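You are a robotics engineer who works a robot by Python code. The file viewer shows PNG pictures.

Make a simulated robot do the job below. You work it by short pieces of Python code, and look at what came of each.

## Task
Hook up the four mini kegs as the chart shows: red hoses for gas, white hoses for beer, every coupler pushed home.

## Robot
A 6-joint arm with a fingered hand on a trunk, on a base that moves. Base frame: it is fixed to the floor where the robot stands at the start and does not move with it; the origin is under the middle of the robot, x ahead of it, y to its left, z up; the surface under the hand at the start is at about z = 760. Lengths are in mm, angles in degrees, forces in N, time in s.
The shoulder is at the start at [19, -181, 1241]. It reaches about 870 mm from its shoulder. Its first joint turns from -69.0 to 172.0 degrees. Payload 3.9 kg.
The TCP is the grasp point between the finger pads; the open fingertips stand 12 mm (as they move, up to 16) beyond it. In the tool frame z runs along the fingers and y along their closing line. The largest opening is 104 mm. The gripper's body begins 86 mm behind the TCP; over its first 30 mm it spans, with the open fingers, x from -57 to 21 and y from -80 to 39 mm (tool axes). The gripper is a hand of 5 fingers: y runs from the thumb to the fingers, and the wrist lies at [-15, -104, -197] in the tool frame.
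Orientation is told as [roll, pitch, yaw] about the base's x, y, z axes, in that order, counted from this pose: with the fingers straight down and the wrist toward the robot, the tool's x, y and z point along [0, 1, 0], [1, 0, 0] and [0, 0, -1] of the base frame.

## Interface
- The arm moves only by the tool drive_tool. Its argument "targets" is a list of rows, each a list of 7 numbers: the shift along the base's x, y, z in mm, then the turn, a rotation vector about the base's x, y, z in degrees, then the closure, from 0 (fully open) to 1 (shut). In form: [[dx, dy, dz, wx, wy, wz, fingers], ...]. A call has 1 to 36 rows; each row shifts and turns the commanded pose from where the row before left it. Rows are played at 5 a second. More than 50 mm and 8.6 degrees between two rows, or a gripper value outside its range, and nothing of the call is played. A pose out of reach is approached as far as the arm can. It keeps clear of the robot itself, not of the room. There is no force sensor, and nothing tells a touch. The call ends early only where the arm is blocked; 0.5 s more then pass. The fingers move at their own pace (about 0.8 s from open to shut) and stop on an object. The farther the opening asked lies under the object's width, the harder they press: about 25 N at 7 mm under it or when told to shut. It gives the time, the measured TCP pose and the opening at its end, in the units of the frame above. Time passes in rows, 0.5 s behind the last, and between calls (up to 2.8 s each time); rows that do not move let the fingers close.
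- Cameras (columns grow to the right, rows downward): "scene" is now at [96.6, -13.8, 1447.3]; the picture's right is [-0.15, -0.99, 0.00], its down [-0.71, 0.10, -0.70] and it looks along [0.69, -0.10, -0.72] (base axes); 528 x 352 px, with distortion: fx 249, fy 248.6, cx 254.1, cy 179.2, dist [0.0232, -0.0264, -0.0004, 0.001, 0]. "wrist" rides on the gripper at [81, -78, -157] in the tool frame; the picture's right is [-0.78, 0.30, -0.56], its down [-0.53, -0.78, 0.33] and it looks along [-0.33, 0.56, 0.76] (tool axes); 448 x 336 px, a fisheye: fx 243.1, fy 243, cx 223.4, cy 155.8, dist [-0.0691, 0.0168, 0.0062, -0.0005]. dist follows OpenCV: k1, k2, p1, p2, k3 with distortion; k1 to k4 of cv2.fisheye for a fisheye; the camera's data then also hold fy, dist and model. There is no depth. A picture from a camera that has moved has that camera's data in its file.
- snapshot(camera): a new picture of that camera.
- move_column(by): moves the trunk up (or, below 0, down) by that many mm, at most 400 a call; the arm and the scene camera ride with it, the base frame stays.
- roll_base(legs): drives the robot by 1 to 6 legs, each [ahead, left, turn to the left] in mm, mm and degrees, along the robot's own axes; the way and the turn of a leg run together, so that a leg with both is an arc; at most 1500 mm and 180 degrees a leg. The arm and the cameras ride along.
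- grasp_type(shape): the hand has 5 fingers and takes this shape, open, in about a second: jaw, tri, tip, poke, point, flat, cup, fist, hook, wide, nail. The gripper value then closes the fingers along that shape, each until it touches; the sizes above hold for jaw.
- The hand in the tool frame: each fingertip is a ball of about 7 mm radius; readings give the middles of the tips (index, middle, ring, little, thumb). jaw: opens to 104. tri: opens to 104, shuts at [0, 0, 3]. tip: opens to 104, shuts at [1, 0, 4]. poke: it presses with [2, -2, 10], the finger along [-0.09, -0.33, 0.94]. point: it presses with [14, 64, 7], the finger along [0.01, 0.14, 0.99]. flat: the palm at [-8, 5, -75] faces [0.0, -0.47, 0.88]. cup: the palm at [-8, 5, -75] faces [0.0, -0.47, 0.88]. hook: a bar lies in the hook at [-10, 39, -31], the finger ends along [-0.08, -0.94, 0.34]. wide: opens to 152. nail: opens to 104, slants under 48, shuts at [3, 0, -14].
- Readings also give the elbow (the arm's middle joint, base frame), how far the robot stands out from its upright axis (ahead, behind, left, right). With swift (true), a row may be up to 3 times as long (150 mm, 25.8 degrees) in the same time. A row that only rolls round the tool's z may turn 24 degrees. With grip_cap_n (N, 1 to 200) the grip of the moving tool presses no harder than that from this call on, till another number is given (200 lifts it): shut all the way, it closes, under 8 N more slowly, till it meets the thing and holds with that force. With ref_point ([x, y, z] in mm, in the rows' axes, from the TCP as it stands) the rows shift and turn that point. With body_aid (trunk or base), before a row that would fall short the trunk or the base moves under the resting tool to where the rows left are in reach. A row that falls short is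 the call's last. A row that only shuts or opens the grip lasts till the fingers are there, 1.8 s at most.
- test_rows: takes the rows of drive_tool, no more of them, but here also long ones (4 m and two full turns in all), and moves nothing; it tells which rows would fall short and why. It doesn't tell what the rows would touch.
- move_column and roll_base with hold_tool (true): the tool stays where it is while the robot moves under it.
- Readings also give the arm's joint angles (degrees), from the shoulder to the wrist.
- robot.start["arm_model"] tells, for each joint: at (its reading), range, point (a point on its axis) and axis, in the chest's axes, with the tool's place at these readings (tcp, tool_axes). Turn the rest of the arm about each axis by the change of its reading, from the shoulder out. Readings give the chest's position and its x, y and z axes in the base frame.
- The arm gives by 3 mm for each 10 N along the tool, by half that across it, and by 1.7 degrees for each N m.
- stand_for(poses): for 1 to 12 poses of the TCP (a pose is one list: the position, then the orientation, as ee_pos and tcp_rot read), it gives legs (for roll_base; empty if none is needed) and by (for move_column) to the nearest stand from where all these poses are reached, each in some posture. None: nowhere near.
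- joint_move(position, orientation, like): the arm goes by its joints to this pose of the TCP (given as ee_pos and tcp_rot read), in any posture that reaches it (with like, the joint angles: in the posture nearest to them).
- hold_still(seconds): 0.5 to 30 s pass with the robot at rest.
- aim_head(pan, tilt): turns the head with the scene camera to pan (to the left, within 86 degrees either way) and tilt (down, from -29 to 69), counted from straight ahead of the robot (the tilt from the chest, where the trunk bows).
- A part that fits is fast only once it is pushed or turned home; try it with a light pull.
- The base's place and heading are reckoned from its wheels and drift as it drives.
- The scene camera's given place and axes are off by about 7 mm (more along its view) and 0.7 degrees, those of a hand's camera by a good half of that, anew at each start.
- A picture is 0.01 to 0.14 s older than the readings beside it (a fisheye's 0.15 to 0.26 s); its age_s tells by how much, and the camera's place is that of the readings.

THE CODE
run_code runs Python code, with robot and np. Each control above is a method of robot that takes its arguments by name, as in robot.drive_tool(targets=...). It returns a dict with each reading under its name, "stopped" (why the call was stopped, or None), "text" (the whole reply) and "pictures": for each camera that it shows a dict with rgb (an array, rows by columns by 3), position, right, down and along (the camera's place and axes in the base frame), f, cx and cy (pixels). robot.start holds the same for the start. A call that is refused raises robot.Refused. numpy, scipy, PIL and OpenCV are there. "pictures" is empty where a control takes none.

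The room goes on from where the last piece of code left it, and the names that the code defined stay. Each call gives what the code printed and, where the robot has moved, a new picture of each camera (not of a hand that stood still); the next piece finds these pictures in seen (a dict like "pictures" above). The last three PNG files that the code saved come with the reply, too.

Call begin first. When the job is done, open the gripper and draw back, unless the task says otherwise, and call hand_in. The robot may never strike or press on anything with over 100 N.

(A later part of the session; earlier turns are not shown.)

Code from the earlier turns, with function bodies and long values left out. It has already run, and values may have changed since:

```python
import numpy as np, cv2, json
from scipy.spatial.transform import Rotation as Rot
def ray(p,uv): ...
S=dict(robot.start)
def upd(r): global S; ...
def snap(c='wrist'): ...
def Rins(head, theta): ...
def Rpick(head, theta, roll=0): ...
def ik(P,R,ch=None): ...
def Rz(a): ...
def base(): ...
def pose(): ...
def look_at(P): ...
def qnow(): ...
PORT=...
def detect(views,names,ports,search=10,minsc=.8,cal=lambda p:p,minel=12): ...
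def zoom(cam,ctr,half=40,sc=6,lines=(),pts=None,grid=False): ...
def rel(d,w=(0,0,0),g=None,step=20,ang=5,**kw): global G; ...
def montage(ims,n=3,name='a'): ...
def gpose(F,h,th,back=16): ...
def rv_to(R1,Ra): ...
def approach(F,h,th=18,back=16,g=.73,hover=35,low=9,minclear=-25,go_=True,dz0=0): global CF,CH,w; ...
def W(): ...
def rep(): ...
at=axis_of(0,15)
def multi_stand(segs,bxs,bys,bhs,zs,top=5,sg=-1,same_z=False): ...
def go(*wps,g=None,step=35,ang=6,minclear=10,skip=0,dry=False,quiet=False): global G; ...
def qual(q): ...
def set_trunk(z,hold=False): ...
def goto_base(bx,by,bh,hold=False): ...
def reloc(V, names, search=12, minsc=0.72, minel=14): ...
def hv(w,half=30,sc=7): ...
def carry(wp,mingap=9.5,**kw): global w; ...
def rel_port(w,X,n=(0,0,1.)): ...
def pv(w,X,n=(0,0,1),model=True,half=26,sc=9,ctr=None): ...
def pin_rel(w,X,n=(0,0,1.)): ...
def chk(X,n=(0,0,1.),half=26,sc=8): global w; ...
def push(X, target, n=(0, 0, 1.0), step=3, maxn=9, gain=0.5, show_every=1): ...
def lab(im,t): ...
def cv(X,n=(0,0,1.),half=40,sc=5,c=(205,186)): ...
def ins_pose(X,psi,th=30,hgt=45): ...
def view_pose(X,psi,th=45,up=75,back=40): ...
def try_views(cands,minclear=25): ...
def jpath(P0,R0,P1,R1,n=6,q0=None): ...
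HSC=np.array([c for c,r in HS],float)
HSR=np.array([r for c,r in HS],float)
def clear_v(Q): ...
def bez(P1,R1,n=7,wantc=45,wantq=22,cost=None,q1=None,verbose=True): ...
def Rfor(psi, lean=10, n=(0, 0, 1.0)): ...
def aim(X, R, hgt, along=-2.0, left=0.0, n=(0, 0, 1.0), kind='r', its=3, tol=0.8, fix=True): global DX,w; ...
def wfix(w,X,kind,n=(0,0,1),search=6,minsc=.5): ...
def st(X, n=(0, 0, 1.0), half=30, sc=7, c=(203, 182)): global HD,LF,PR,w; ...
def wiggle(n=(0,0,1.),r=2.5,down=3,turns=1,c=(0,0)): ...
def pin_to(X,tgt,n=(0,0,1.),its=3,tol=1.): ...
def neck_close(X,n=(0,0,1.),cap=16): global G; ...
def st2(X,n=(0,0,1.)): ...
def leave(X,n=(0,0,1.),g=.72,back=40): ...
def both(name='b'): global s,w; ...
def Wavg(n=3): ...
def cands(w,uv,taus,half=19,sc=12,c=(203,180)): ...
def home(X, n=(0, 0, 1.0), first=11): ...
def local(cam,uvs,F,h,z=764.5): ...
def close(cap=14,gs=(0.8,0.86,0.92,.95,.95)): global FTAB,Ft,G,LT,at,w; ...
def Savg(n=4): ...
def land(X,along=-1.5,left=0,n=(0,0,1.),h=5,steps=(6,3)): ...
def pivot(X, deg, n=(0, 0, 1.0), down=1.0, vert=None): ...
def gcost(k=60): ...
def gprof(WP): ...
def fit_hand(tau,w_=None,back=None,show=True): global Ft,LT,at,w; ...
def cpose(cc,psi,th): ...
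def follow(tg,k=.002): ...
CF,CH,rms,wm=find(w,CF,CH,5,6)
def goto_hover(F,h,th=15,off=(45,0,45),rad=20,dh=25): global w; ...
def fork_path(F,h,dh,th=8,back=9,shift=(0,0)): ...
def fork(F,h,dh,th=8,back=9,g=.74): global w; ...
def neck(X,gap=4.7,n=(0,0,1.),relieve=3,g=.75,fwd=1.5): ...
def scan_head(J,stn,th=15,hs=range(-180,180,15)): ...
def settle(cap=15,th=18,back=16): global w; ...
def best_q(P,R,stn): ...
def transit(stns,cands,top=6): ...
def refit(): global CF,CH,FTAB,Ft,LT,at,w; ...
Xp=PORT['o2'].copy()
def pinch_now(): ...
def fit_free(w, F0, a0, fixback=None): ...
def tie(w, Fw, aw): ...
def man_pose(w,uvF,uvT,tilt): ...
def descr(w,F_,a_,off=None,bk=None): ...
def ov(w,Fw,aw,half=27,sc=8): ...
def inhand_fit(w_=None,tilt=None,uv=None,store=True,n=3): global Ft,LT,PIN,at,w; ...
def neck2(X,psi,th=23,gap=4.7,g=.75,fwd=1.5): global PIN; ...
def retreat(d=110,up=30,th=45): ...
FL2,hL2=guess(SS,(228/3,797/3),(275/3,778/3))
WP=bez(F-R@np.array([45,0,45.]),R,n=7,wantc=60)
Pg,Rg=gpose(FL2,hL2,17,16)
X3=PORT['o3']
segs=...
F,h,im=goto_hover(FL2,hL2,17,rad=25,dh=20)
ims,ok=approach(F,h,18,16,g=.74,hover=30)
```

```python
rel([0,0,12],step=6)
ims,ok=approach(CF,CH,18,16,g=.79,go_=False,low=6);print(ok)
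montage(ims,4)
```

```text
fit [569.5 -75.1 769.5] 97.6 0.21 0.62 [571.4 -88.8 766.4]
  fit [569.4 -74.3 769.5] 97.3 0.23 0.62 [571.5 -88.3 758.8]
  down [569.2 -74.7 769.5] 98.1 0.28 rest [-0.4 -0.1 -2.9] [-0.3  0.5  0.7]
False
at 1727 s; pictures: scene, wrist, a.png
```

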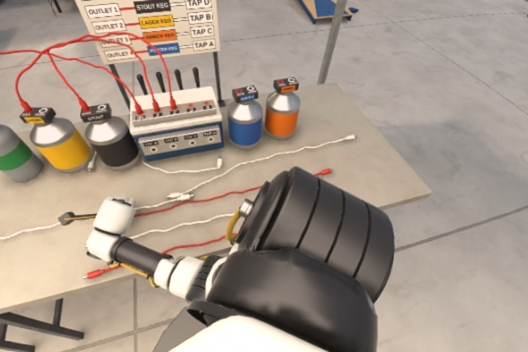

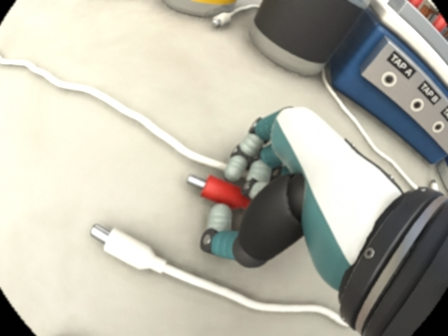

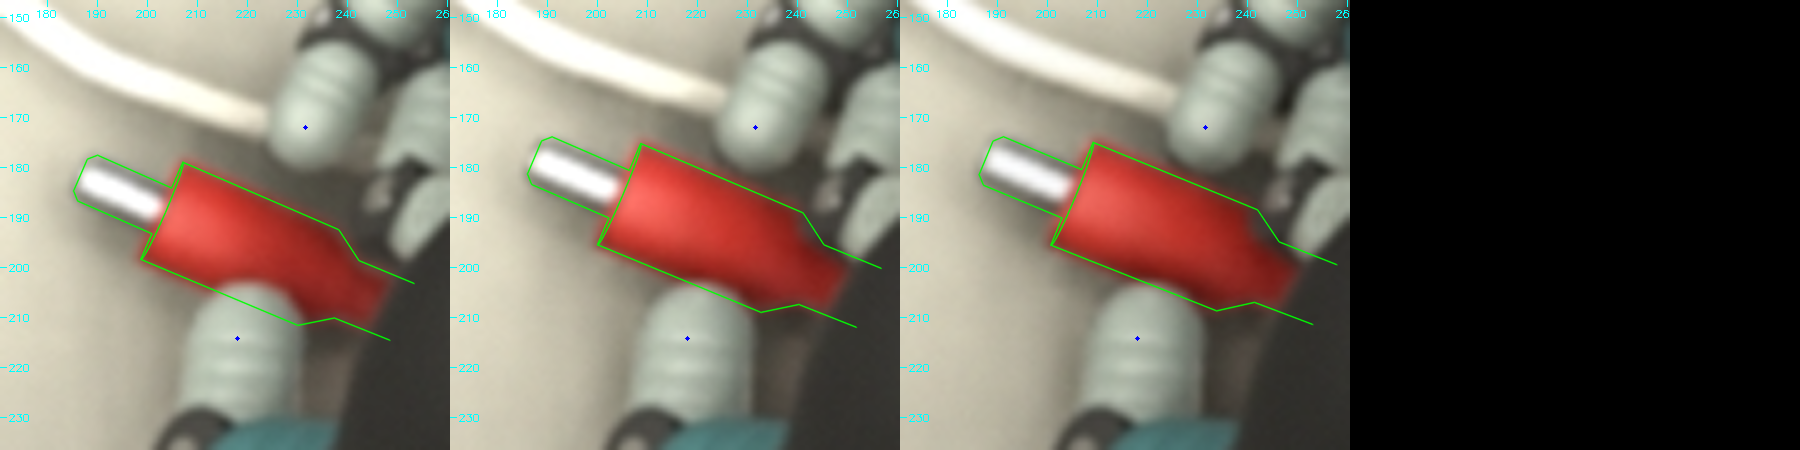

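```python
ims=[settle(17,18,16)];ims.append(refit());montage(ims,2)
```

```text
rest [ 0.6 -0.4 -2.3]
  closed [18.8  1.6 -7.6] [0.95  0.029 0.311] 0.65 L 31.7 [[4.9, 14.1, -15.1], [3.8, -12.6, -16.2]] 14.5
  refit [18.8  1.7 -7.6] [0.95  0.026 0.311] 0.71 L 31.8 14.5
at 1732 s; pictures: scene, wrist, a.png
```

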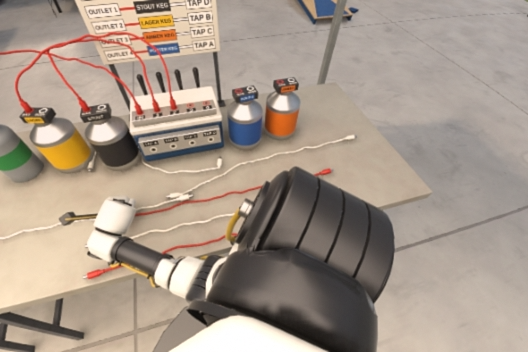

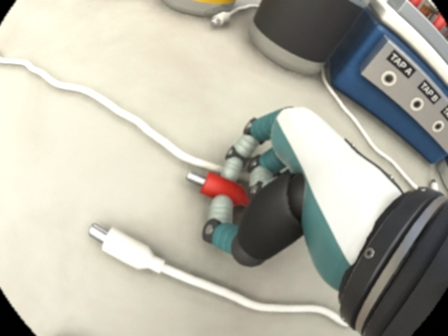

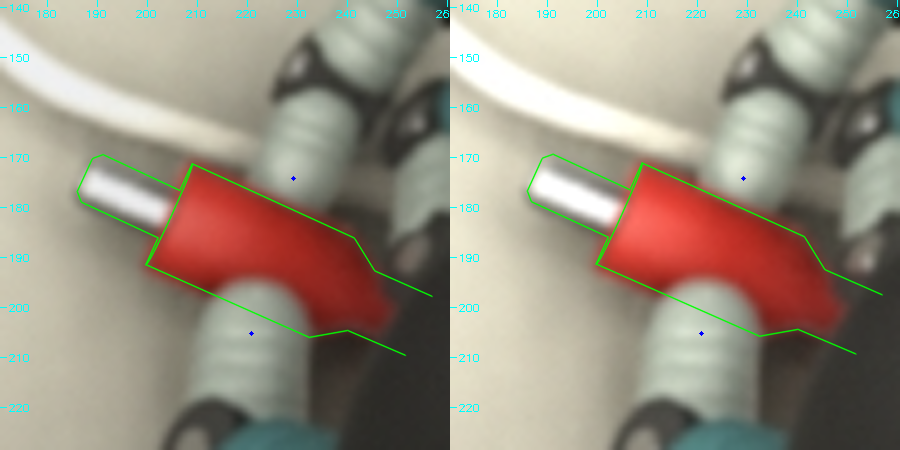

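```python
P,R=pose();rel([0,0,20],step=8)
go((P+[0,-5,110],Rpick(h,5)),step=14,ang=4,quiet=True,minclear=-20);w=W();ims=[hv(w)];print(S['finger_gap'],qnow().round())
look_at((700,-420,950))
b=tuple(base());z=S['chest position'][2]
for cd in [((671,-200,1100),psi,th) for psi in (0,15,31) for th in (10,20,30)]:
    r=best_q(*cpose(*cd),b+(z,));print(cd,round(r[0]),None if r[1] is None else r[1].round())
montage(ims,1)
```

```text
13.9 [ 24.  -4.   0.  84. -29. -79.  51.]
((671, -200, 1100), 0, 10) 32 [  9.  23.   0. 117. -17. -51. -48.]
((671, -200, 1100), 0, 20) 30 [ 12.  25.   0. 119.  -6. -62. -47.]
((671, -200, 1100), 0, 30) 29 [ 16.  29.   0. 120.   4. -72. -43.]
((671, -200, 1100), 15, 10) 29 [ -0.  41.   0. 120.  -0. -38. -42.]
((671, -200, 1100), 15, 20) 27 [  3.  45.   0. 122.  13. -48. -41.]
((671, -200, 1100), 15, 30) 27 [  7.  49.   0. 122.  25. -56. -39.]
((671, -200, 1100), 31, 10) 13 [-11.  63.   0. 114.   3. -13. -26.]
((671, -200, 1100), 31, 20) 15 [-11.  71.   0. 117.  21. -19. -29.]
((671, -200, 1100), 31, 30) 12 [ -7.  75.   0. 119.  45. -27. -39.]
at 1736 s; pictures: scene, wrist, a.png
```

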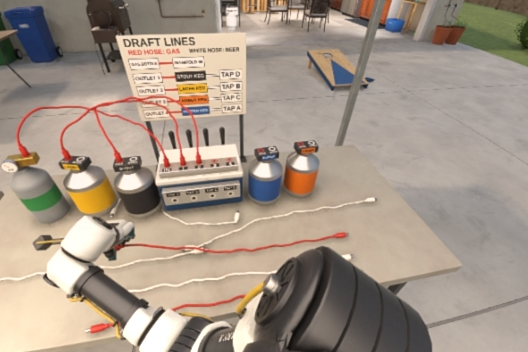

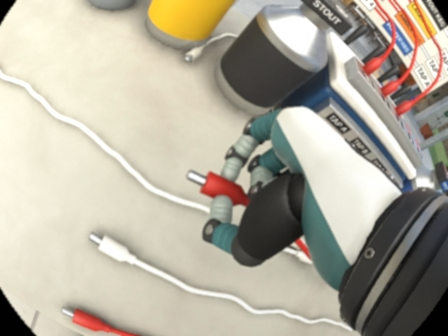

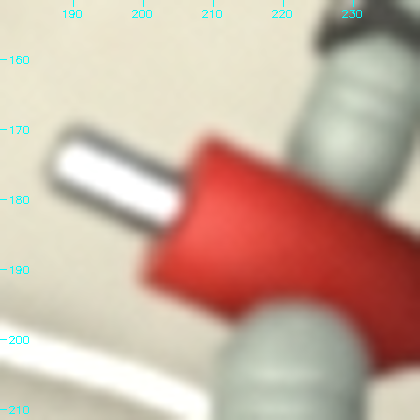

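```python
P0=pose()[0];P1,R1=cpose((680,-210,1100),20,14)
fo=follow(np.array([P0,[600,-130,960],[640,-170,1050],P1]),k=.003);gc=gcost(10)
WP=bez(P1,R1,n=6,cost=lambda p,r:fo(p,r)+gc(p,r))
ims=[];sc=[]
for i in range(0,6,2):
    ims+=carry(WP[i:i+2]);sc.append(snap('scene')['rgb'])
    if S['finger_gap']<9.5: break
montage(ims,3);montage(sc,3,'b')
```

```text
bez clear 127.0 qual -6.0
   [ 595. -128.  909.] x [-0.33  0.88 -0.33] z [ 0.27 -0.25 -0.93] [24, -5, 0, 84, -45, -77, 28] 147.0 [23.]
   [ 616. -133.  973.] x [-0.33  0.76 -0.56] z [ 0.58 -0.31 -0.76] [22, -6, 0, 89, -58, -67, 16] 163.0 [22.]
   [ 640. -151. 1036.] x [-0.22  0.69 -0.69] z [ 0.82 -0.25 -0.51] [16, -2, 0, 96, -66, -52, 14] 167.0 [22.]
   [ 664. -189. 1077.] x [-0.13  0.62 -0.78] z [ 0.96 -0.11 -0.25] [6, 13, 0, 103, -68, -38, 21] 144.0 [38.]
   [ 684. -225. 1094.] x [-0.15  0.4  -0.9 ] z [ 0.98  0.15 -0.1 ] [-9, 44, 0, 108, -63, -29, 36] 186.0 [29.]
   [ 694. -205. 1099.] x [-0.23 -0.08 -0.97] z [ 0.91  0.33 -0.24] [-30, 95, 0, 108, -47, -28, 57] 184.0 [-6.]
[ 594. -129.  909.] 13.3 [[5.3, 13.5, -14.6], [4.4, -12.1, -15.9]]
[ 618. -131.  973.] 13.2 [[5.3, 13.5, -14.6], [4.4, -12.1, -15.9]]
[ 640. -152. 1036.] 12.5 [[7.3, 12.4, -14.3], [3.5, -12.9, -15.8]]
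[ 663. -190. 1078.] 11.9 [[7.3, 12.4, -14.3], [4.2, -12.9, -14.9]]
[ 683. -225. 1094.] 11.9 [[2.2, 13.2, -14.2], [2.9, -12.1, -15.9]]
[ 693. -205. 1101.] 11.6 [[5.5, 12.8, -14.5], [3.5, -13.4, -15.1]]
at 1756 s; pictures: scene, wrist, a.png, b.png
```

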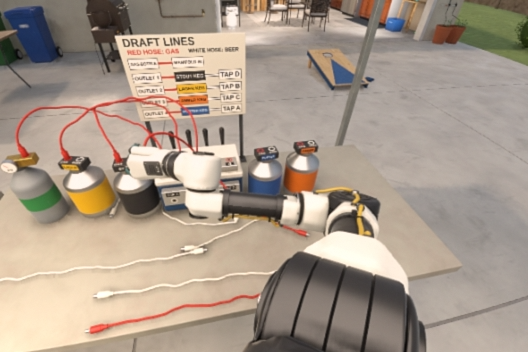

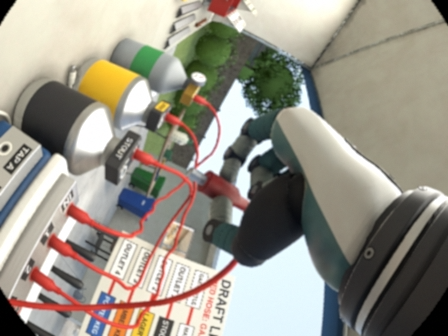

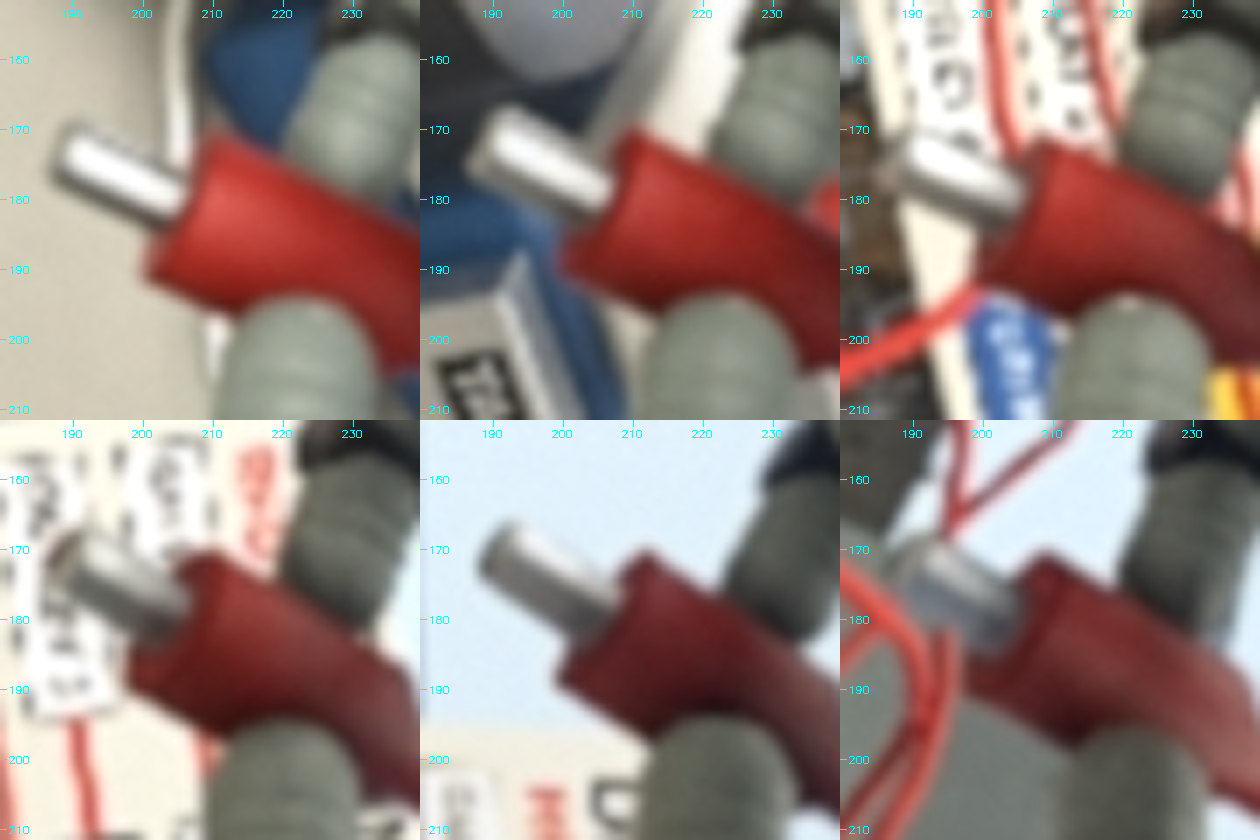

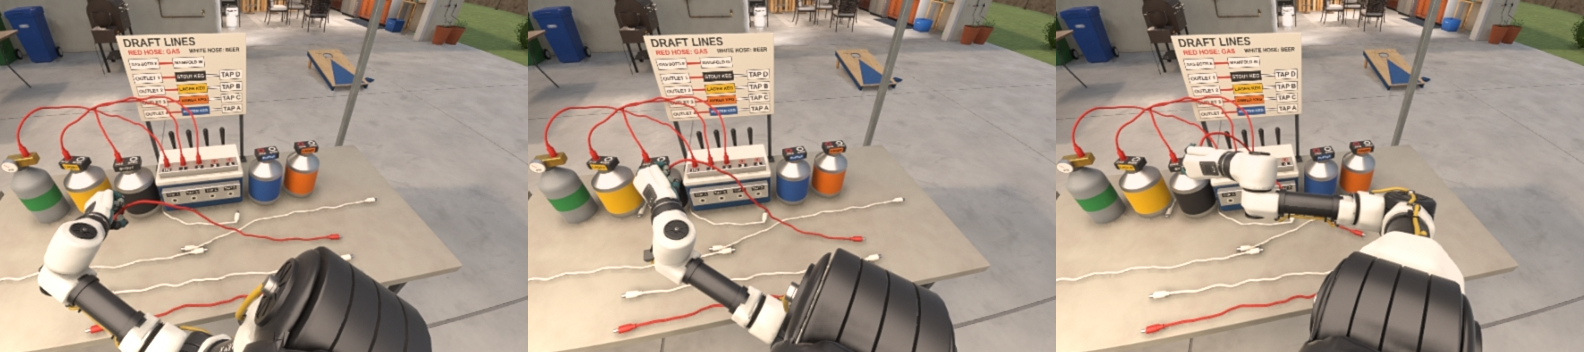

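```python
print(qnow().round())
for cd in [((680,-210,1100),20,14),((690,-260,1100),5,10),((700,-300,1100),5,10),((700,-300,1100),-5,10)]:
    print(cd,[(q.round().astype(int).tolist(),round(qual(q)[0])) for q in ik(*cpose(*cd)) if q[5]<0])
P1,R1=cpose((690,-260,1100),3,10);q1=best_q(P1,R1,tuple(base())+(S['chest position'][2],))[1]
Pn,Rn=pose()
def keep(P1,R1,kp=.002,kr=.03):
    Pa,Ra=pose();fo=follow(np.array([Pa,P1]),k=kp);Rs=np.array([Rot.from_rotvec(np.radians(rv_to(R1,Ra))*t).as_matrix()@Ra for t in np.linspace(0,1,8)])
    def c(p,r):
        tr=np.einsum('nij,kij->nk',r,Rs).max(1);return fo(p,r)+kr*(np.degrees(np.arccos(np.clip((tr-1)/2,-1,1)))**2).sum()
    return c
WP=bez(P1,R1,n=8,q1=q1,cost=keep(P1,R1),wantq=5)
```

```text
[-10.  60.   0. 118.   0. -29. -22.]
((680, -210, 1100), 20, 14) [([-8, 58, 0, 118, 3, -29, -27], 27), ([-31, 96, 0, 108, -47, -29, 58], -7)]
((690, -260, 1100), 5, 10) [([-19, 67, 0, 118, -26, -41, 8], 19), ([-27, 81, 0, 117, -32, -45, 28], 7)]
((700, -300, 1100), 5, 10) []
((700, -300, 1100), -5, 10) []
bez clear 188.0 qual 25.0
   [ 694. -212. 1102.] x [-0.22 -0.07 -0.97] z [ 0.92  0.3  -0.24] [-10, 59, 0, 118, -2, -30, -20] 188.0 [26.]
   [ 696. -217. 1101.] x [-0.22 -0.06 -0.97] z [ 0.94  0.27 -0.23] [-10, 59, 0, 118, -5, -32, -18] 188.0 [26.]
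   [ 697. -222. 1100.] x [-0.21 -0.05 -0.98] z [ 0.95  0.24 -0.22] [-10, 58, 0, 119, -8, -34, -17] 188.0 [27.]
   [ 698. -228. 1100.] x [-0.21 -0.05 -0.98] z [ 0.96  0.2  -0.21] [-11, 57, 0, 119, -10, -35, -15] 188.0 [28.]
   [ 699. -234. 1100.] x [-0.2  -0.04 -0.98] z [ 0.96  0.17 -0.2 ] [-11, 57, 0, 119, -13, -37, -14] 189.0 [28.]
   [ 701. -241. 1101.] x [-0.19 -0.03 -0.98] z [ 0.97  0.13 -0.19] [-11, 56, 0, 119, -15, -39, -12] 190.0 [29.]
   [ 703. -248. 1101.] x [-0.18 -0.02 -0.98] z [ 0.98  0.09 -0.18] [-11, 56, 0, 119, -18, -41, -11] 191.0 [29.]
   [ 705. -255. 1101.] x [-0.17 -0.   -0.98] z [ 0.98  0.05 -0.17] [-12, 55, 0, 119, -20, -43, -9] 191.0 [29.]
at 1756 s; pictures: none, as the robot has not moved
```

```python
go(cpose((715,-250,1100),15,12),step=14,ang=4,quiet=True)
goto_base(45.5,-422.5,40,hold=True);print(qnow().round(),S['finger_gap'])
set_trunk(1210,hold=True);print(qnow().round(),S['finger_gap'])
Xp=PORT['o3'];look_at(Xp+[-100,-100,0])
go(cpose((790,-350,1075),15,12),step=14,ang=4,quiet=True);upd(robot.hold_still(seconds=1.5))
w=Wavg(3);montage([zoom(w,(207,181),27,8,(),None,True)],1);print(qnow().round(),S['finger_gap'])
```

```text
go 4 {'ok': False, 'at': array([ 720., -236., 1100.]), 'q': array([-17.,  70.,   0., 110., -23., -22.,  10.]), 'e': np.float64(13.238789516184648)}
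Traceback (most recent call last):
  File "code311", line 1, in <module>
    go(cpose((715,-250,1100),15,12),step=14,ang=4,quiet=True)
    ~~^^^^^^^^^^^^^^^^^^^^^^^^^^^^^^^^^^^^^^^^^^^^^^^^^^^^^^^
  File "code103", line 20, in go
    assert pc['ok'] and pc['clear'][0]>=minclear,pc
           ^^^^^^^^^^^^^^^^^^^^^^^^^^^^^^^^^^^^^
AssertionError: {'ok': False, 'at': array([ 720., -236., 1100.]), 'q': array([-17.,  70.,   0., 110., -23., -22.,  10.]), 'e': np.float64(13.238789516184648)}
at 1756 s; pictures: none, as the robot has not moved
```

```python
goto_base(45.5,-422.5,40,hold=True);print(qnow().round(),S['finger_gap'],pose()[0])
set_trunk(1210,hold=True);print(qnow().round(),S['finger_gap'])
Xp=PORT['o3'];look_at(Xp+[-100,-100,0])
go(cpose((790,-350,1075),15,12),step=14,ang=4,quiet=True);upd(robot.hold_still(seconds=1.5))
w=Wavg(3);montage([zoom(w,(207,181),27,8,(),None,True)],1);print(qnow().round(),S['finger_gap'])
```

```text
base [45.3, -419.0, 39.6] None []
[ 24.  10.   0. 112.  27. -57. -92.] 12.0 [ 695.2 -208.2 1099.2]
trunk 1210.4 None []
[ 32.  11.   0. 117.  26. -67. -87.] 11.8
[ 22.  46.   0. 106.  50. -39. -83.] 11.5
at 1770 s; pictures: scene, wrist, a.png
```

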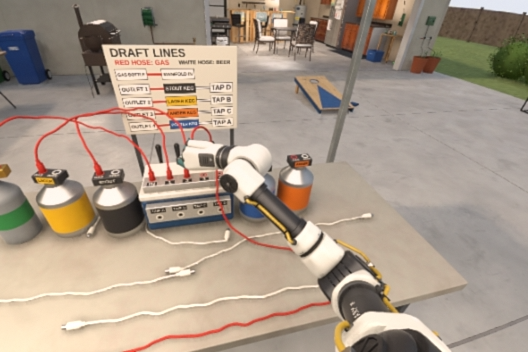

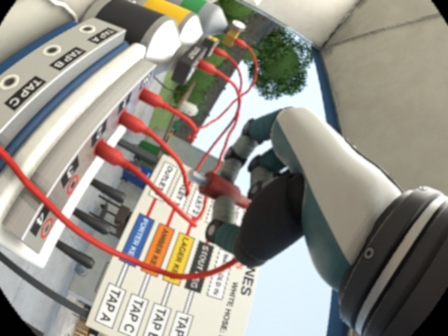

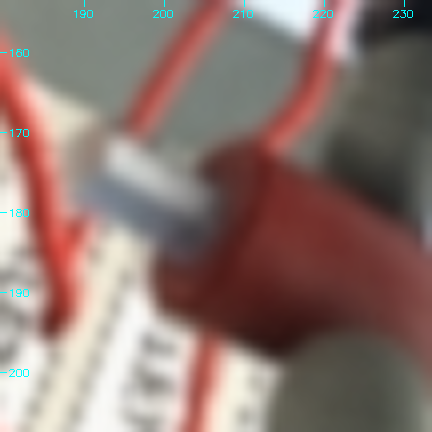

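```python
V=[w];ims=[inhand_fit(w,26,((205.5,182),(191,173)))]
for cd in [((810,-370,1090),5,8),((825,-365,1090),25,3),((835,-360,1075),32,-3)]:
    r=best_q(*cpose(*cd),tuple(base())+(S['chest position'][2],));print(cd,round(r[0]))
    if r[0]<12: continue
    go(cpose(*cd),step=12,ang=3,quiet=True);upd(robot.hold_still(seconds=1));w=Wavg(2);V.append(w);ims.append(inhand_fit(w));print(S['finger_gap'])
PS={k:v.copy() for k,v in PORT.items()}
print(detect(V,['o3','o4'],PORT,14,.6))
montage(ims,4);montage([v['rgb'] for v in V],4,'b')
```

```text
tilt 22.4   Ft [ 20.5  -1.2 -11.9] yaw -4.6 pitch -0.6 tip [ 34.9  -2.4 -12.1] off [0. 0. 2.] back 17.2
((810, -370, 1090), 5, 8) 38
   tilt 7.8   Ft [20.4  3.1 -9.8] yaw 11.3 pitch 7.1 tip [34.5  5.9 -8. ] off [-0.3  0.   2.4] back 17.9
11.0
((825, -365, 1090), 25, 3) 32
   tilt 14.7   Ft [ 20.4   1.9 -11.1] yaw 6.5 pitch 1.9 tip [ 34.8   3.5 -10.6] off [-0.1  0.   2.9] back 17.9
11.1
((835, -360, 1075), 32, -3) 26
   tilt 0.3   Ft [17.8  5.1 -7.8] yaw 22.5 pitch 9.1 tip [31.  10.6 -5.5] off [-0.7 -0.   4.3] back 16.4
10.9
[(0, 'o3', array([ 72.33485036, 184.10449542]), 0.7979499697685242), (0, 'o4', array([ 46.53199748, 227.84866117]), 0.8056452870368958), (1, 'o3', array([ 71.92650875, 137.39130147]), 0.8252193927764893), (2, 'o3', array([ 52.30399424, 136.71654846]), 0.8293107151985168), (3, 'o3', array([ 58.13995673, 132.66179027]), 0.7801063656806946), (3, 'o4', array([ 16.69760546, 179.45710327]), 0.8786084651947021)]
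at 1779 s; pictures: scene, wrist, a.png, b.png
```

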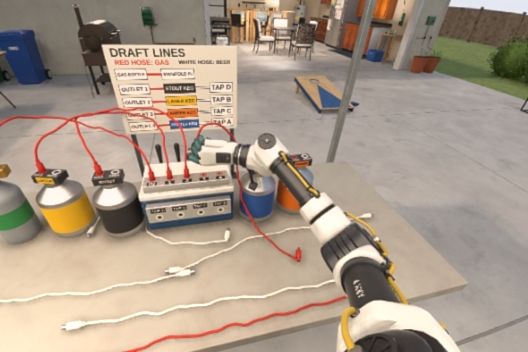

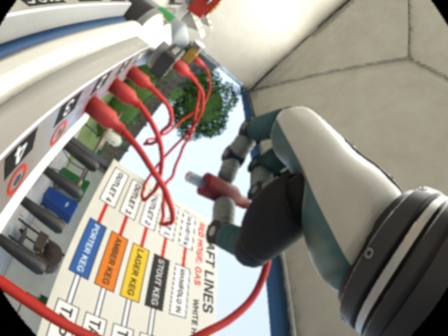

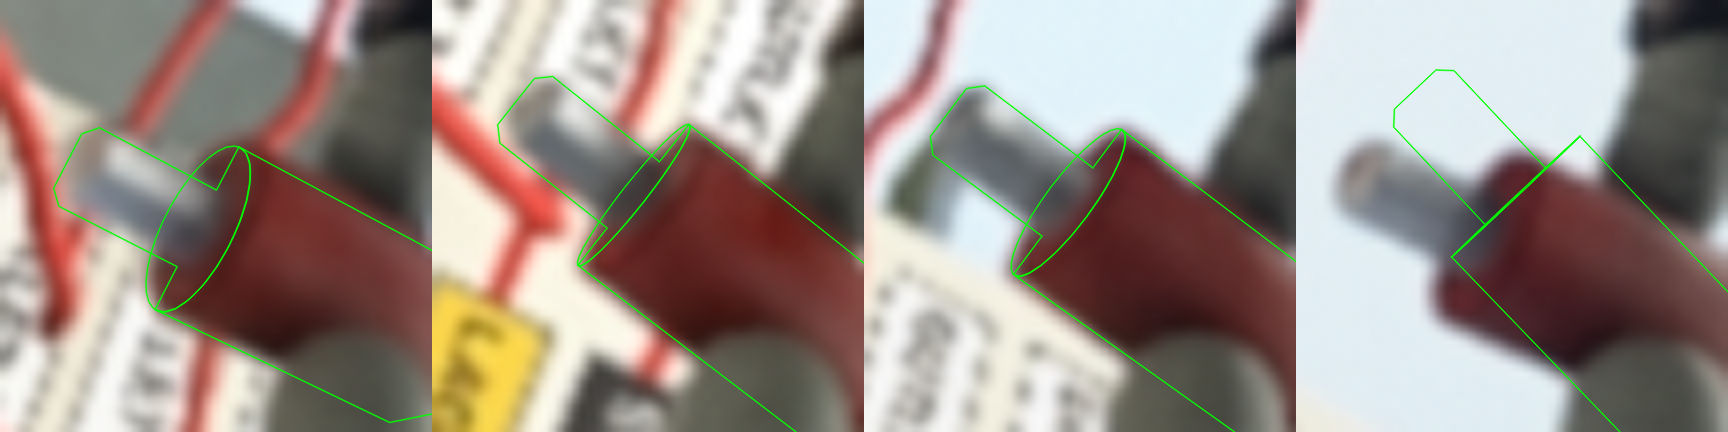

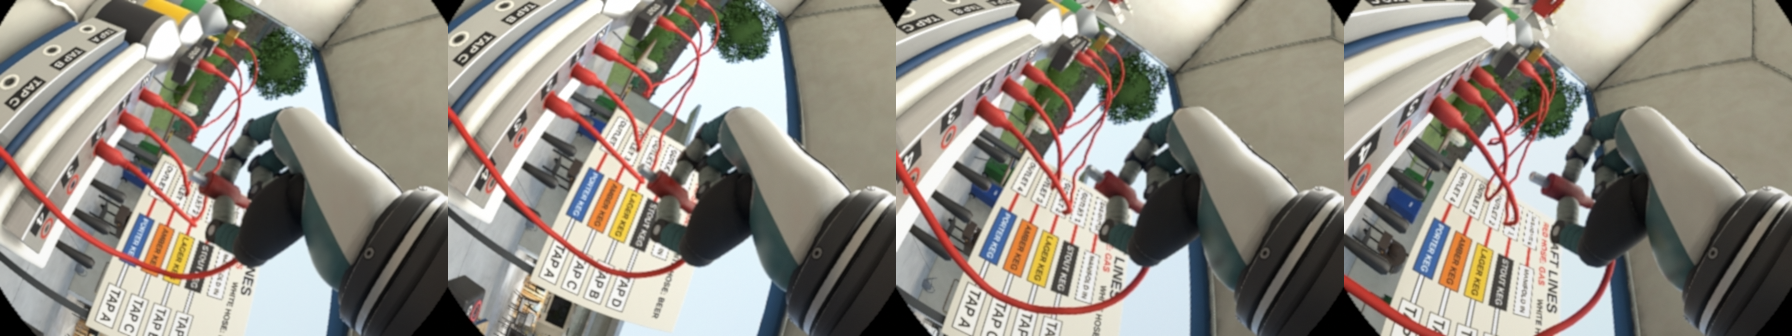

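```python
x=reloc(V,['o3','o4'],search=14,minsc=.7);x=reloc(V,['o3','o4'],search=5,minsc=.7);Xp=PORT['o3'].copy();print(Xp)
def onx(w,uv,x=5.):
    d=w['R'].T@ray(w,uv)[0];c=w['R'].T@(w['position']-w['P']);return (c+d*(x-c[0])/d[0]).round()
for uv in [(229,174),(233,155),(252,130),(262,122),(285,120)]: print(uv,onx(w,uv))
print([ (c.round().tolist(),r) for c,r in zip(np.array(HSC),HSR)])
go(cpose((825,-368,1080),5,5),step=12,ang=3,quiet=True);upd(robot.hold_still(seconds=2));w=Wavg(3)
montage([zoom(w,(207,181),27,8,(),None,True)],1);print(S['finger_gap'])
```

```text
reloc [ 0.05 -0.64 -0.34 -0.43] n 5 rms 0.29 ['o3', 'o4']
reloc [-0.   -0.01 -0.   -0.13] n 5 rms 0.29 ['o3', 'o4']
[ 872.05539194 -362.11526845  947.25516427]
(229, 174) [  5.  14. -15.]
(233, 155) [  5.  35. -11.]
(252, 130) [  5.  53. -29.]
(262, 122) [  5.  56. -40.]
(285, 120) [  5.  41. -68.]
[([3.0, 14.0, -14.0], np.float64(8.0)), ([-9.0, 8.0, -36.0], np.float64(9.0)), ([3.0, -14.0, -15.0], np.float64(9.0)), ([6.0, 32.0, -22.0], np.float64(10.0)), ([-28.0, 20.0, -45.0], np.float64(11.0)), ([1.0, -38.0, -24.0], np.float64(12.0)), ([9.0, 38.0, -52.0], np.float64(12.0)), ([-45.0, 25.0, -55.0], np.float64(12.0)), ([0.0, -40.0, -60.0], np.float64(20.0)), ([-15.0, 0.0, -80.0], np.float64(40.0)), ([-15.0, -35.0, -110.0], np.float64(42.0)), ([-15.0, -70.0, -150.0], np.float64(48.0)), ([-15.0, -104.0, -197.0], np.float64(55.0)), ([81.0, -79.0, -159.0], np.float64(28.0)), ([55.0, -85.0, -170.0], np.float64(25.0))]
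10.9
at 1784 s; pictures: scene, wrist, a.png
```

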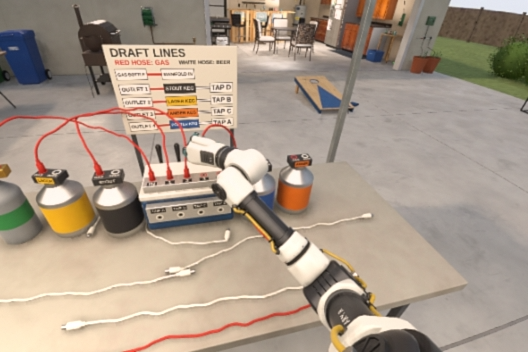

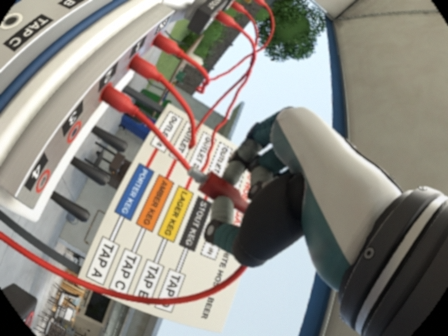

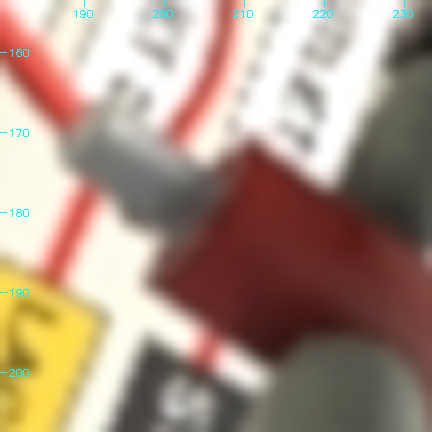

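```python
def lean(w):
    a=w['R']@at;hd=w['R'][:,2]*[1,1,0];hd/=np.linalg.norm(hd);lf=np.cross([0,0,1.],hd)
    th=np.degrees(np.arcsin(-w['R'][2,2]));print('   theta %.0f  tip points: fwd %.1f left %.1f deg'%(th,np.degrees(np.arcsin(a@hd)),np.degrees(np.arcsin(a@lf))))
ims=[inhand_fit(w,3,((205,180),(190,170)))];lean(w)
for cd in [(Xp+[-15,0,105],15,8),(Xp+[0,0,78],20,10)]:
    go(cpose(*cd),step=10,ang=3,quiet=True);upd(robot.hold_still(seconds=1.5));w=Wavg(3);ims.append(inhand_fit(w));lean(w);print(S['finger_gap'])
ims.append(zoom(w,(207,181),27,8,(),None,True))
w2=wfix(w,Xp,'r');w2=wfix(w,PORT['o4'],'r')
montage(ims,4)
```

```text
tilt 8.5   Ft [19.8  2.  -8.4] yaw 7.4 pitch 8.4 tip [34.1  3.9 -6.3] off [-0.5  0.   3.4] back 18.1
   theta 5  tip points: fwd 3.4 left 7.5 deg
   tilt 11.2   Ft [20.3  2.1 -9.3] yaw 7.5 pitch 5.2 tip [34.6  4.  -8. ] off [-0.3  0.   3.6] back 18.1
   theta 8  tip points: fwd -2.9 left 7.5 deg
12.0
   tilt 9.1   Ft [20.1  2.5 -8.8] yaw 8.7 pitch 6.9 tip [34.3  4.7 -7.1] off [-0.4  0.   3.6] back 18.1
   theta 10  tip points: fwd -3.0 left 8.8 deg
12.0
   wrist ring [131.  143.2] 0.58 [ 0.5 -0.3  0.6]
   wrist ring [ 95. 200.] 0.77 [ 0.3 -0.3  0.7]
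at 1792 s; pictures: scene, wrist, a.png
```

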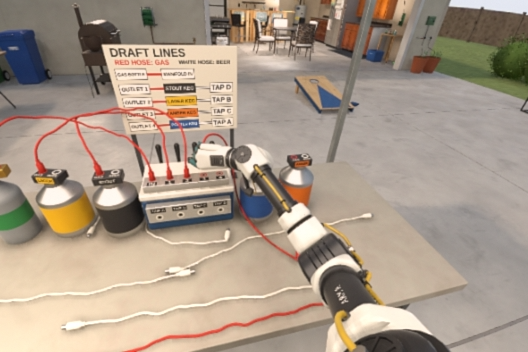

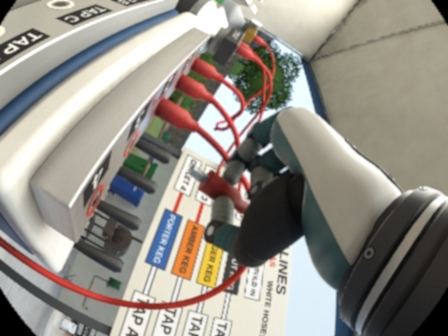

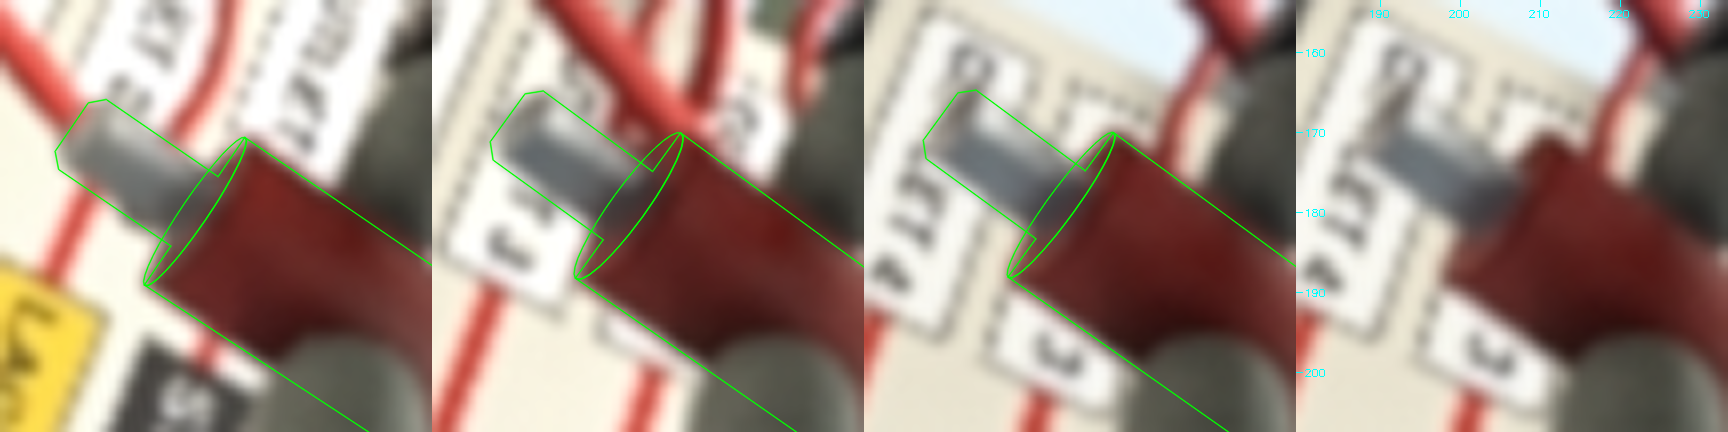

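```python
DX=np.array([.4,-.3,.6])
R=Rins(21,10)@Rz(-4)
ims=[aim(Xp,R,18,along=0,fix=False,its=1)];upd(robot.hold_still(seconds=1));ims2=[inhand_fit()];lean(w)
ims.append(aim(Xp,pose()[1],6,along=0,fix=False,its=1));ims2.append(inhand_fit());lean(w);ims2.append(zoom(w,(207,181),27,8,(),None,True))
st(Xp);montage(ims2,3,'b')
```

```text
tip err fwd 1.2 left -3.9 up -28.0
   tip err fwd 0.8 left 2.8 up 0.5
   tilt 10.5   Ft [ 20.4   2.  -10.2] yaw 7.2 pitch 6.2 tip [34.7  3.8 -8.7] off [-0.3  0.   2.4] back 18.1
   theta 10  tip points: fwd -3.8 left 3.4 deg
   tip err fwd 2.3 left 3.6 up -11.5
   tip err fwd -0.7 left 0.7 up -0.0
   tilt 11.0   Ft [19.9  1.9 -9.4] yaw 6.9 pitch 5.9 tip [34.2  3.6 -7.9] off [-0.4  0.   3.4] back 17.7
   theta 10  tip points: fwd -4.1 left 2.9 deg
pinch fwd,left,up [ 3.9 -2.5 38.4] | model tip [ 1.6 -0.8  6.4] gap 12.0 idx [3.3, 13.1, -13.5] th [2.3, -12.8, -15.7]
at 1798 s; pictures: scene, wrist, b.png
```

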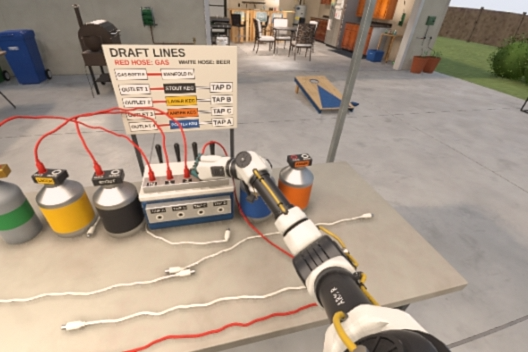

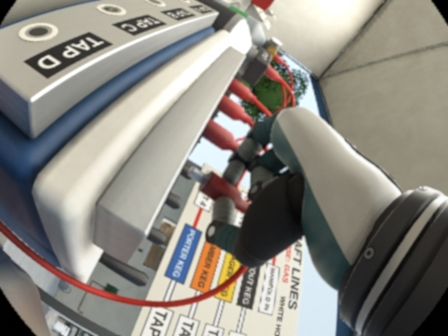

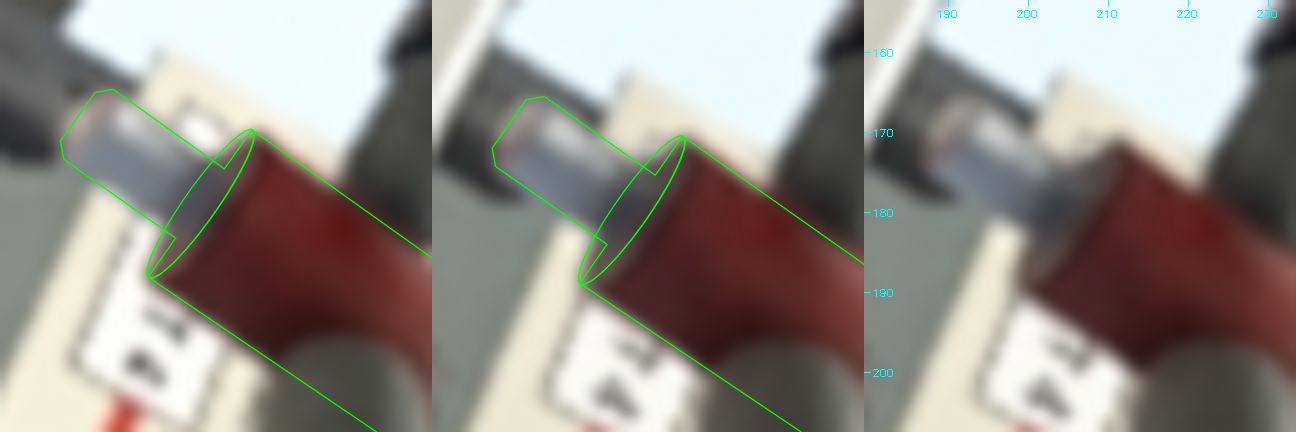

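```python
def land2(X,along=-.3,left=0.,steps=(5,3,3),n=(0,0,1.)):
    aim(X,pose()[1],4,along=along,left=left,n=n,fix=False,its=2,tol=.7);ims=[]
    for dz in steps:
        rel(-np.array(n)*dz,step=3);ims.append(st(X,n))
    return ims
ims=land2(Xp);montage(ims,3)
```

```text
tip err fwd -1.9 left 0.9 up -2.4
   tip err fwd -0.4 left -0.3 up 0.4
pinch fwd,left,up [ 1.1 -1.4 30.9] | model tip [-1.2  0.3 -1.2] gap 12.0 idx [3.3, 13.1, -13.5] th [1.1, -12.5, -16.4]
pinch fwd,left,up [ 1.8 -0.9 30.1] | model tip [-0.4  0.8 -1.9] gap 11.9 idx [3.3, 13.1, -13.5] th [1.1, -12.5, -16.4]
pinch fwd,left,up [ 1.7  0.1 29.4] | model tip [-0.5  1.8 -2.6] gap 11.9 idx [3.3, 13.1, -13.5] th [1.1, -12.5, -16.4]
at 1803 s; pictures: scene, wrist, a.png
```

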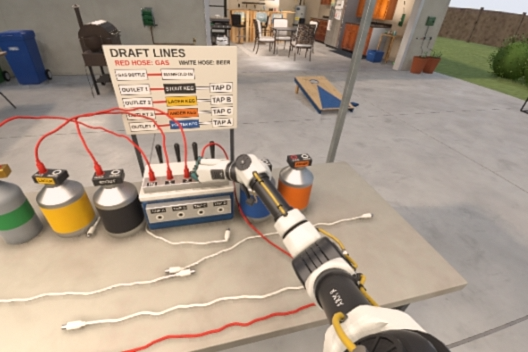

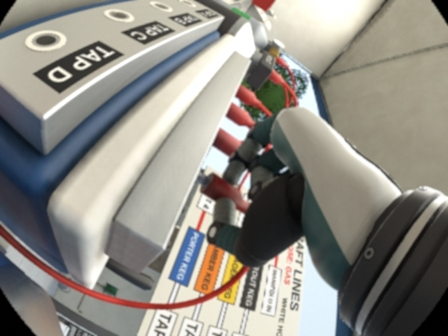

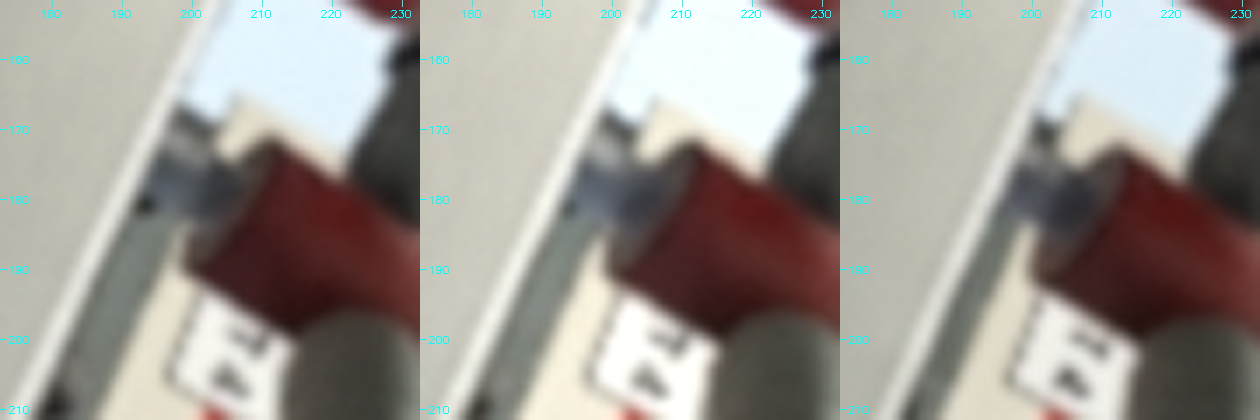

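```python
rel([0,0,11],step=4);upd(robot.hold_still(seconds=.5));ims2=[inhand_fit()];lean(w);st(Xp)
ims=land2(Xp,along=1.7,left=.7,steps=(5,3));montage(ims,3);montage(ims2,1,'b')
```

```text
tilt 11.1   Ft [18.9  2.9 -8.8] yaw 10.4 pitch 4.0 tip [33.1  5.5 -7.8] off [-0.3  0.   4.1] back 16.9
   theta 10  tip points: fwd -6.0 left 6.5 deg
pinch fwd,left,up [ 2.7 -0.7 35.6] | model tip [-0.5  2.8  4.6] gap 11.9 idx [3.3, 13.1, -13.5] th [2.0, -12.6, -14.7]
   tip err fwd 2.2 left -2.2 up -0.6
   tip err fwd 1.3 left 0.2 up -1.6
   tip err fwd -2.3 left 0.6 up 1.7
pinch fwd,left,up [ 6. -3. 29.] | model tip [ 2.8  0.5 -2. ] gap 11.9 idx [3.3, 13.1, -13.5] th [2.0, -12.6, -14.7]
pinch fwd,left,up [ 6.3 -2.  27.4] | model tip [ 3.1  1.5 -3.6] gap 12.0 idx [3.3, 13.1, -13.5] th [2.0, -12.6, -14.7]
at 1810 s; pictures: scene, wrist, a.png, b.png
```

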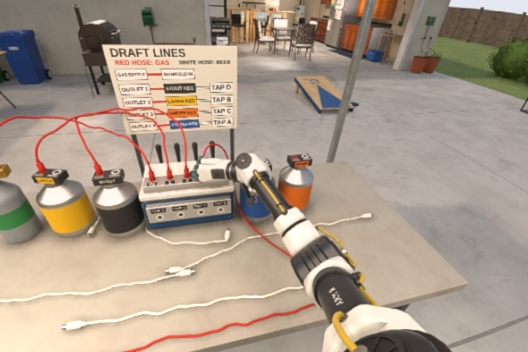

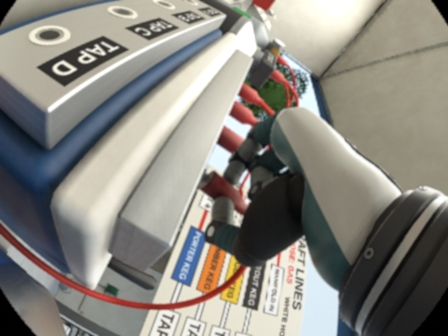

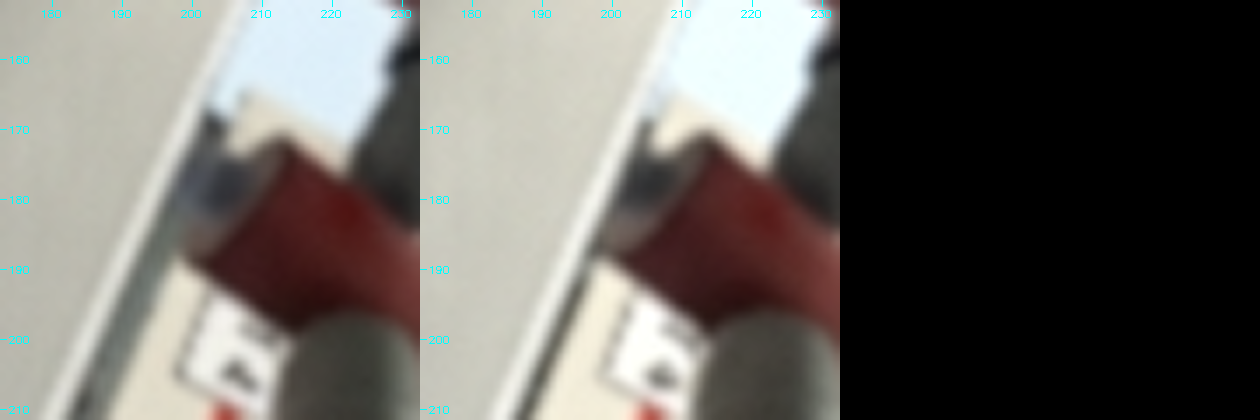

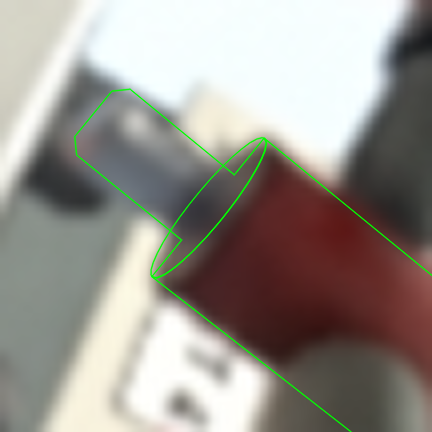

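```python
rel(-HD*2.5+LF*2.0+np.array([0,0,-1.]),step=2);ims=[st2(Xp)]
rel([0,0,-3],step=3);ims.append(st2(Xp))
montage(ims,3)
```

```text
pinch fwd,left,up [ 4.8 -0.6 27.1] | model tip [ 1.7  2.8 -3.9] gap 11.9 idx [3.3, 13.1, -13.5] th [2.0, -12.6, -14.7]
pinch fwd,left,up [ 3.5 -0.8 24.5] | model tip [ 0.3  2.8 -6.5] gap 12.0 idx [3.3, 13.1, -13.5] th [0.8, -12.8, -14.7]
at 1813 s; pictures: scene, wrist, a.png
```

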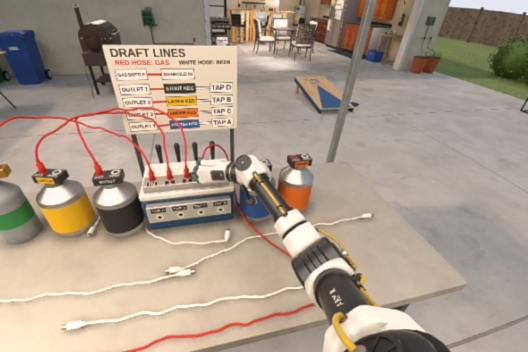

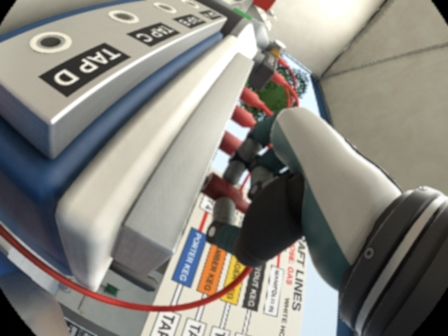

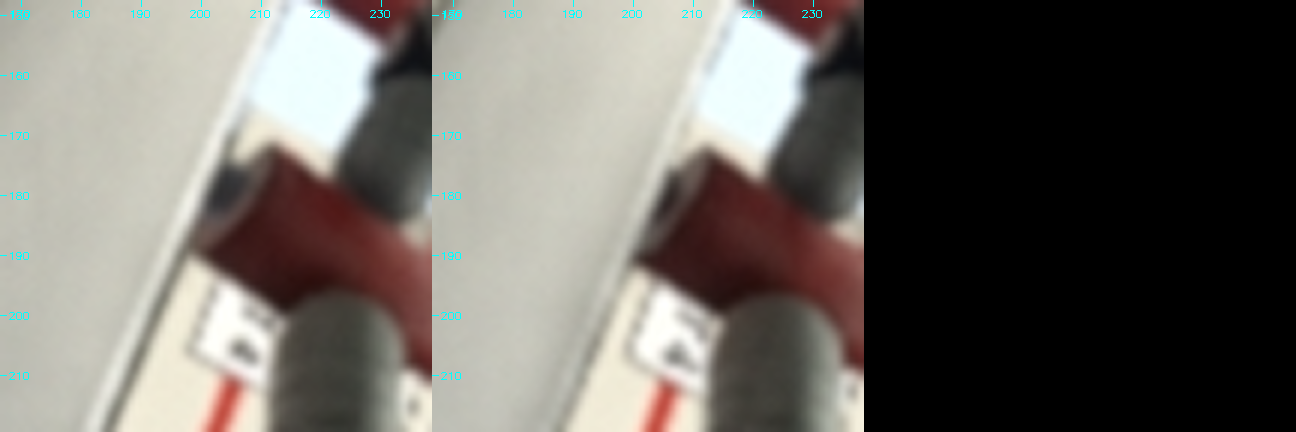

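```python
rel(-HD*1.5+LF*1.0+np.array([0,0,-3.]),step=2);ims=[st2(Xp)]
rel([0,0,-2.5],step=3);ims.append(st2(Xp))
if PR[2]<23: ims+=neck2(Xp,21,gap=5.5)
montage(ims,3)
```

```text
pinch fwd,left,up [ 3.4  0.7 21.8] | model tip [ 0.2  4.1 -9.2] gap 12.0 idx [3.1, 13.1, -13.8] th [-0.1, -12.9, -15.3]
pinch fwd,left,up [ 2.5  0.5 21. ] | model tip [ -0.7   4.  -10. ] gap 11.9 idx [3.1, 13.1, -13.8] th [0.6, -13.0, -14.6]
pinch fwd,left,up [-2.6  1.  29.8] | model tip [-8.   6.8 -0.6] gap 26.0 idx [1.9, 20.2, -13.7] th [2.0, -19.9, -15.4]
pinch fwd,left,up [ 2.2 -0.4 37.6] | model tip [-3.2  5.4  7.2] gap 26.0 idx [1.9, 20.2, -13.7] th [2.0, -19.9, -15.4]
at 1820 s; pictures: scene, wrist, a.png
```

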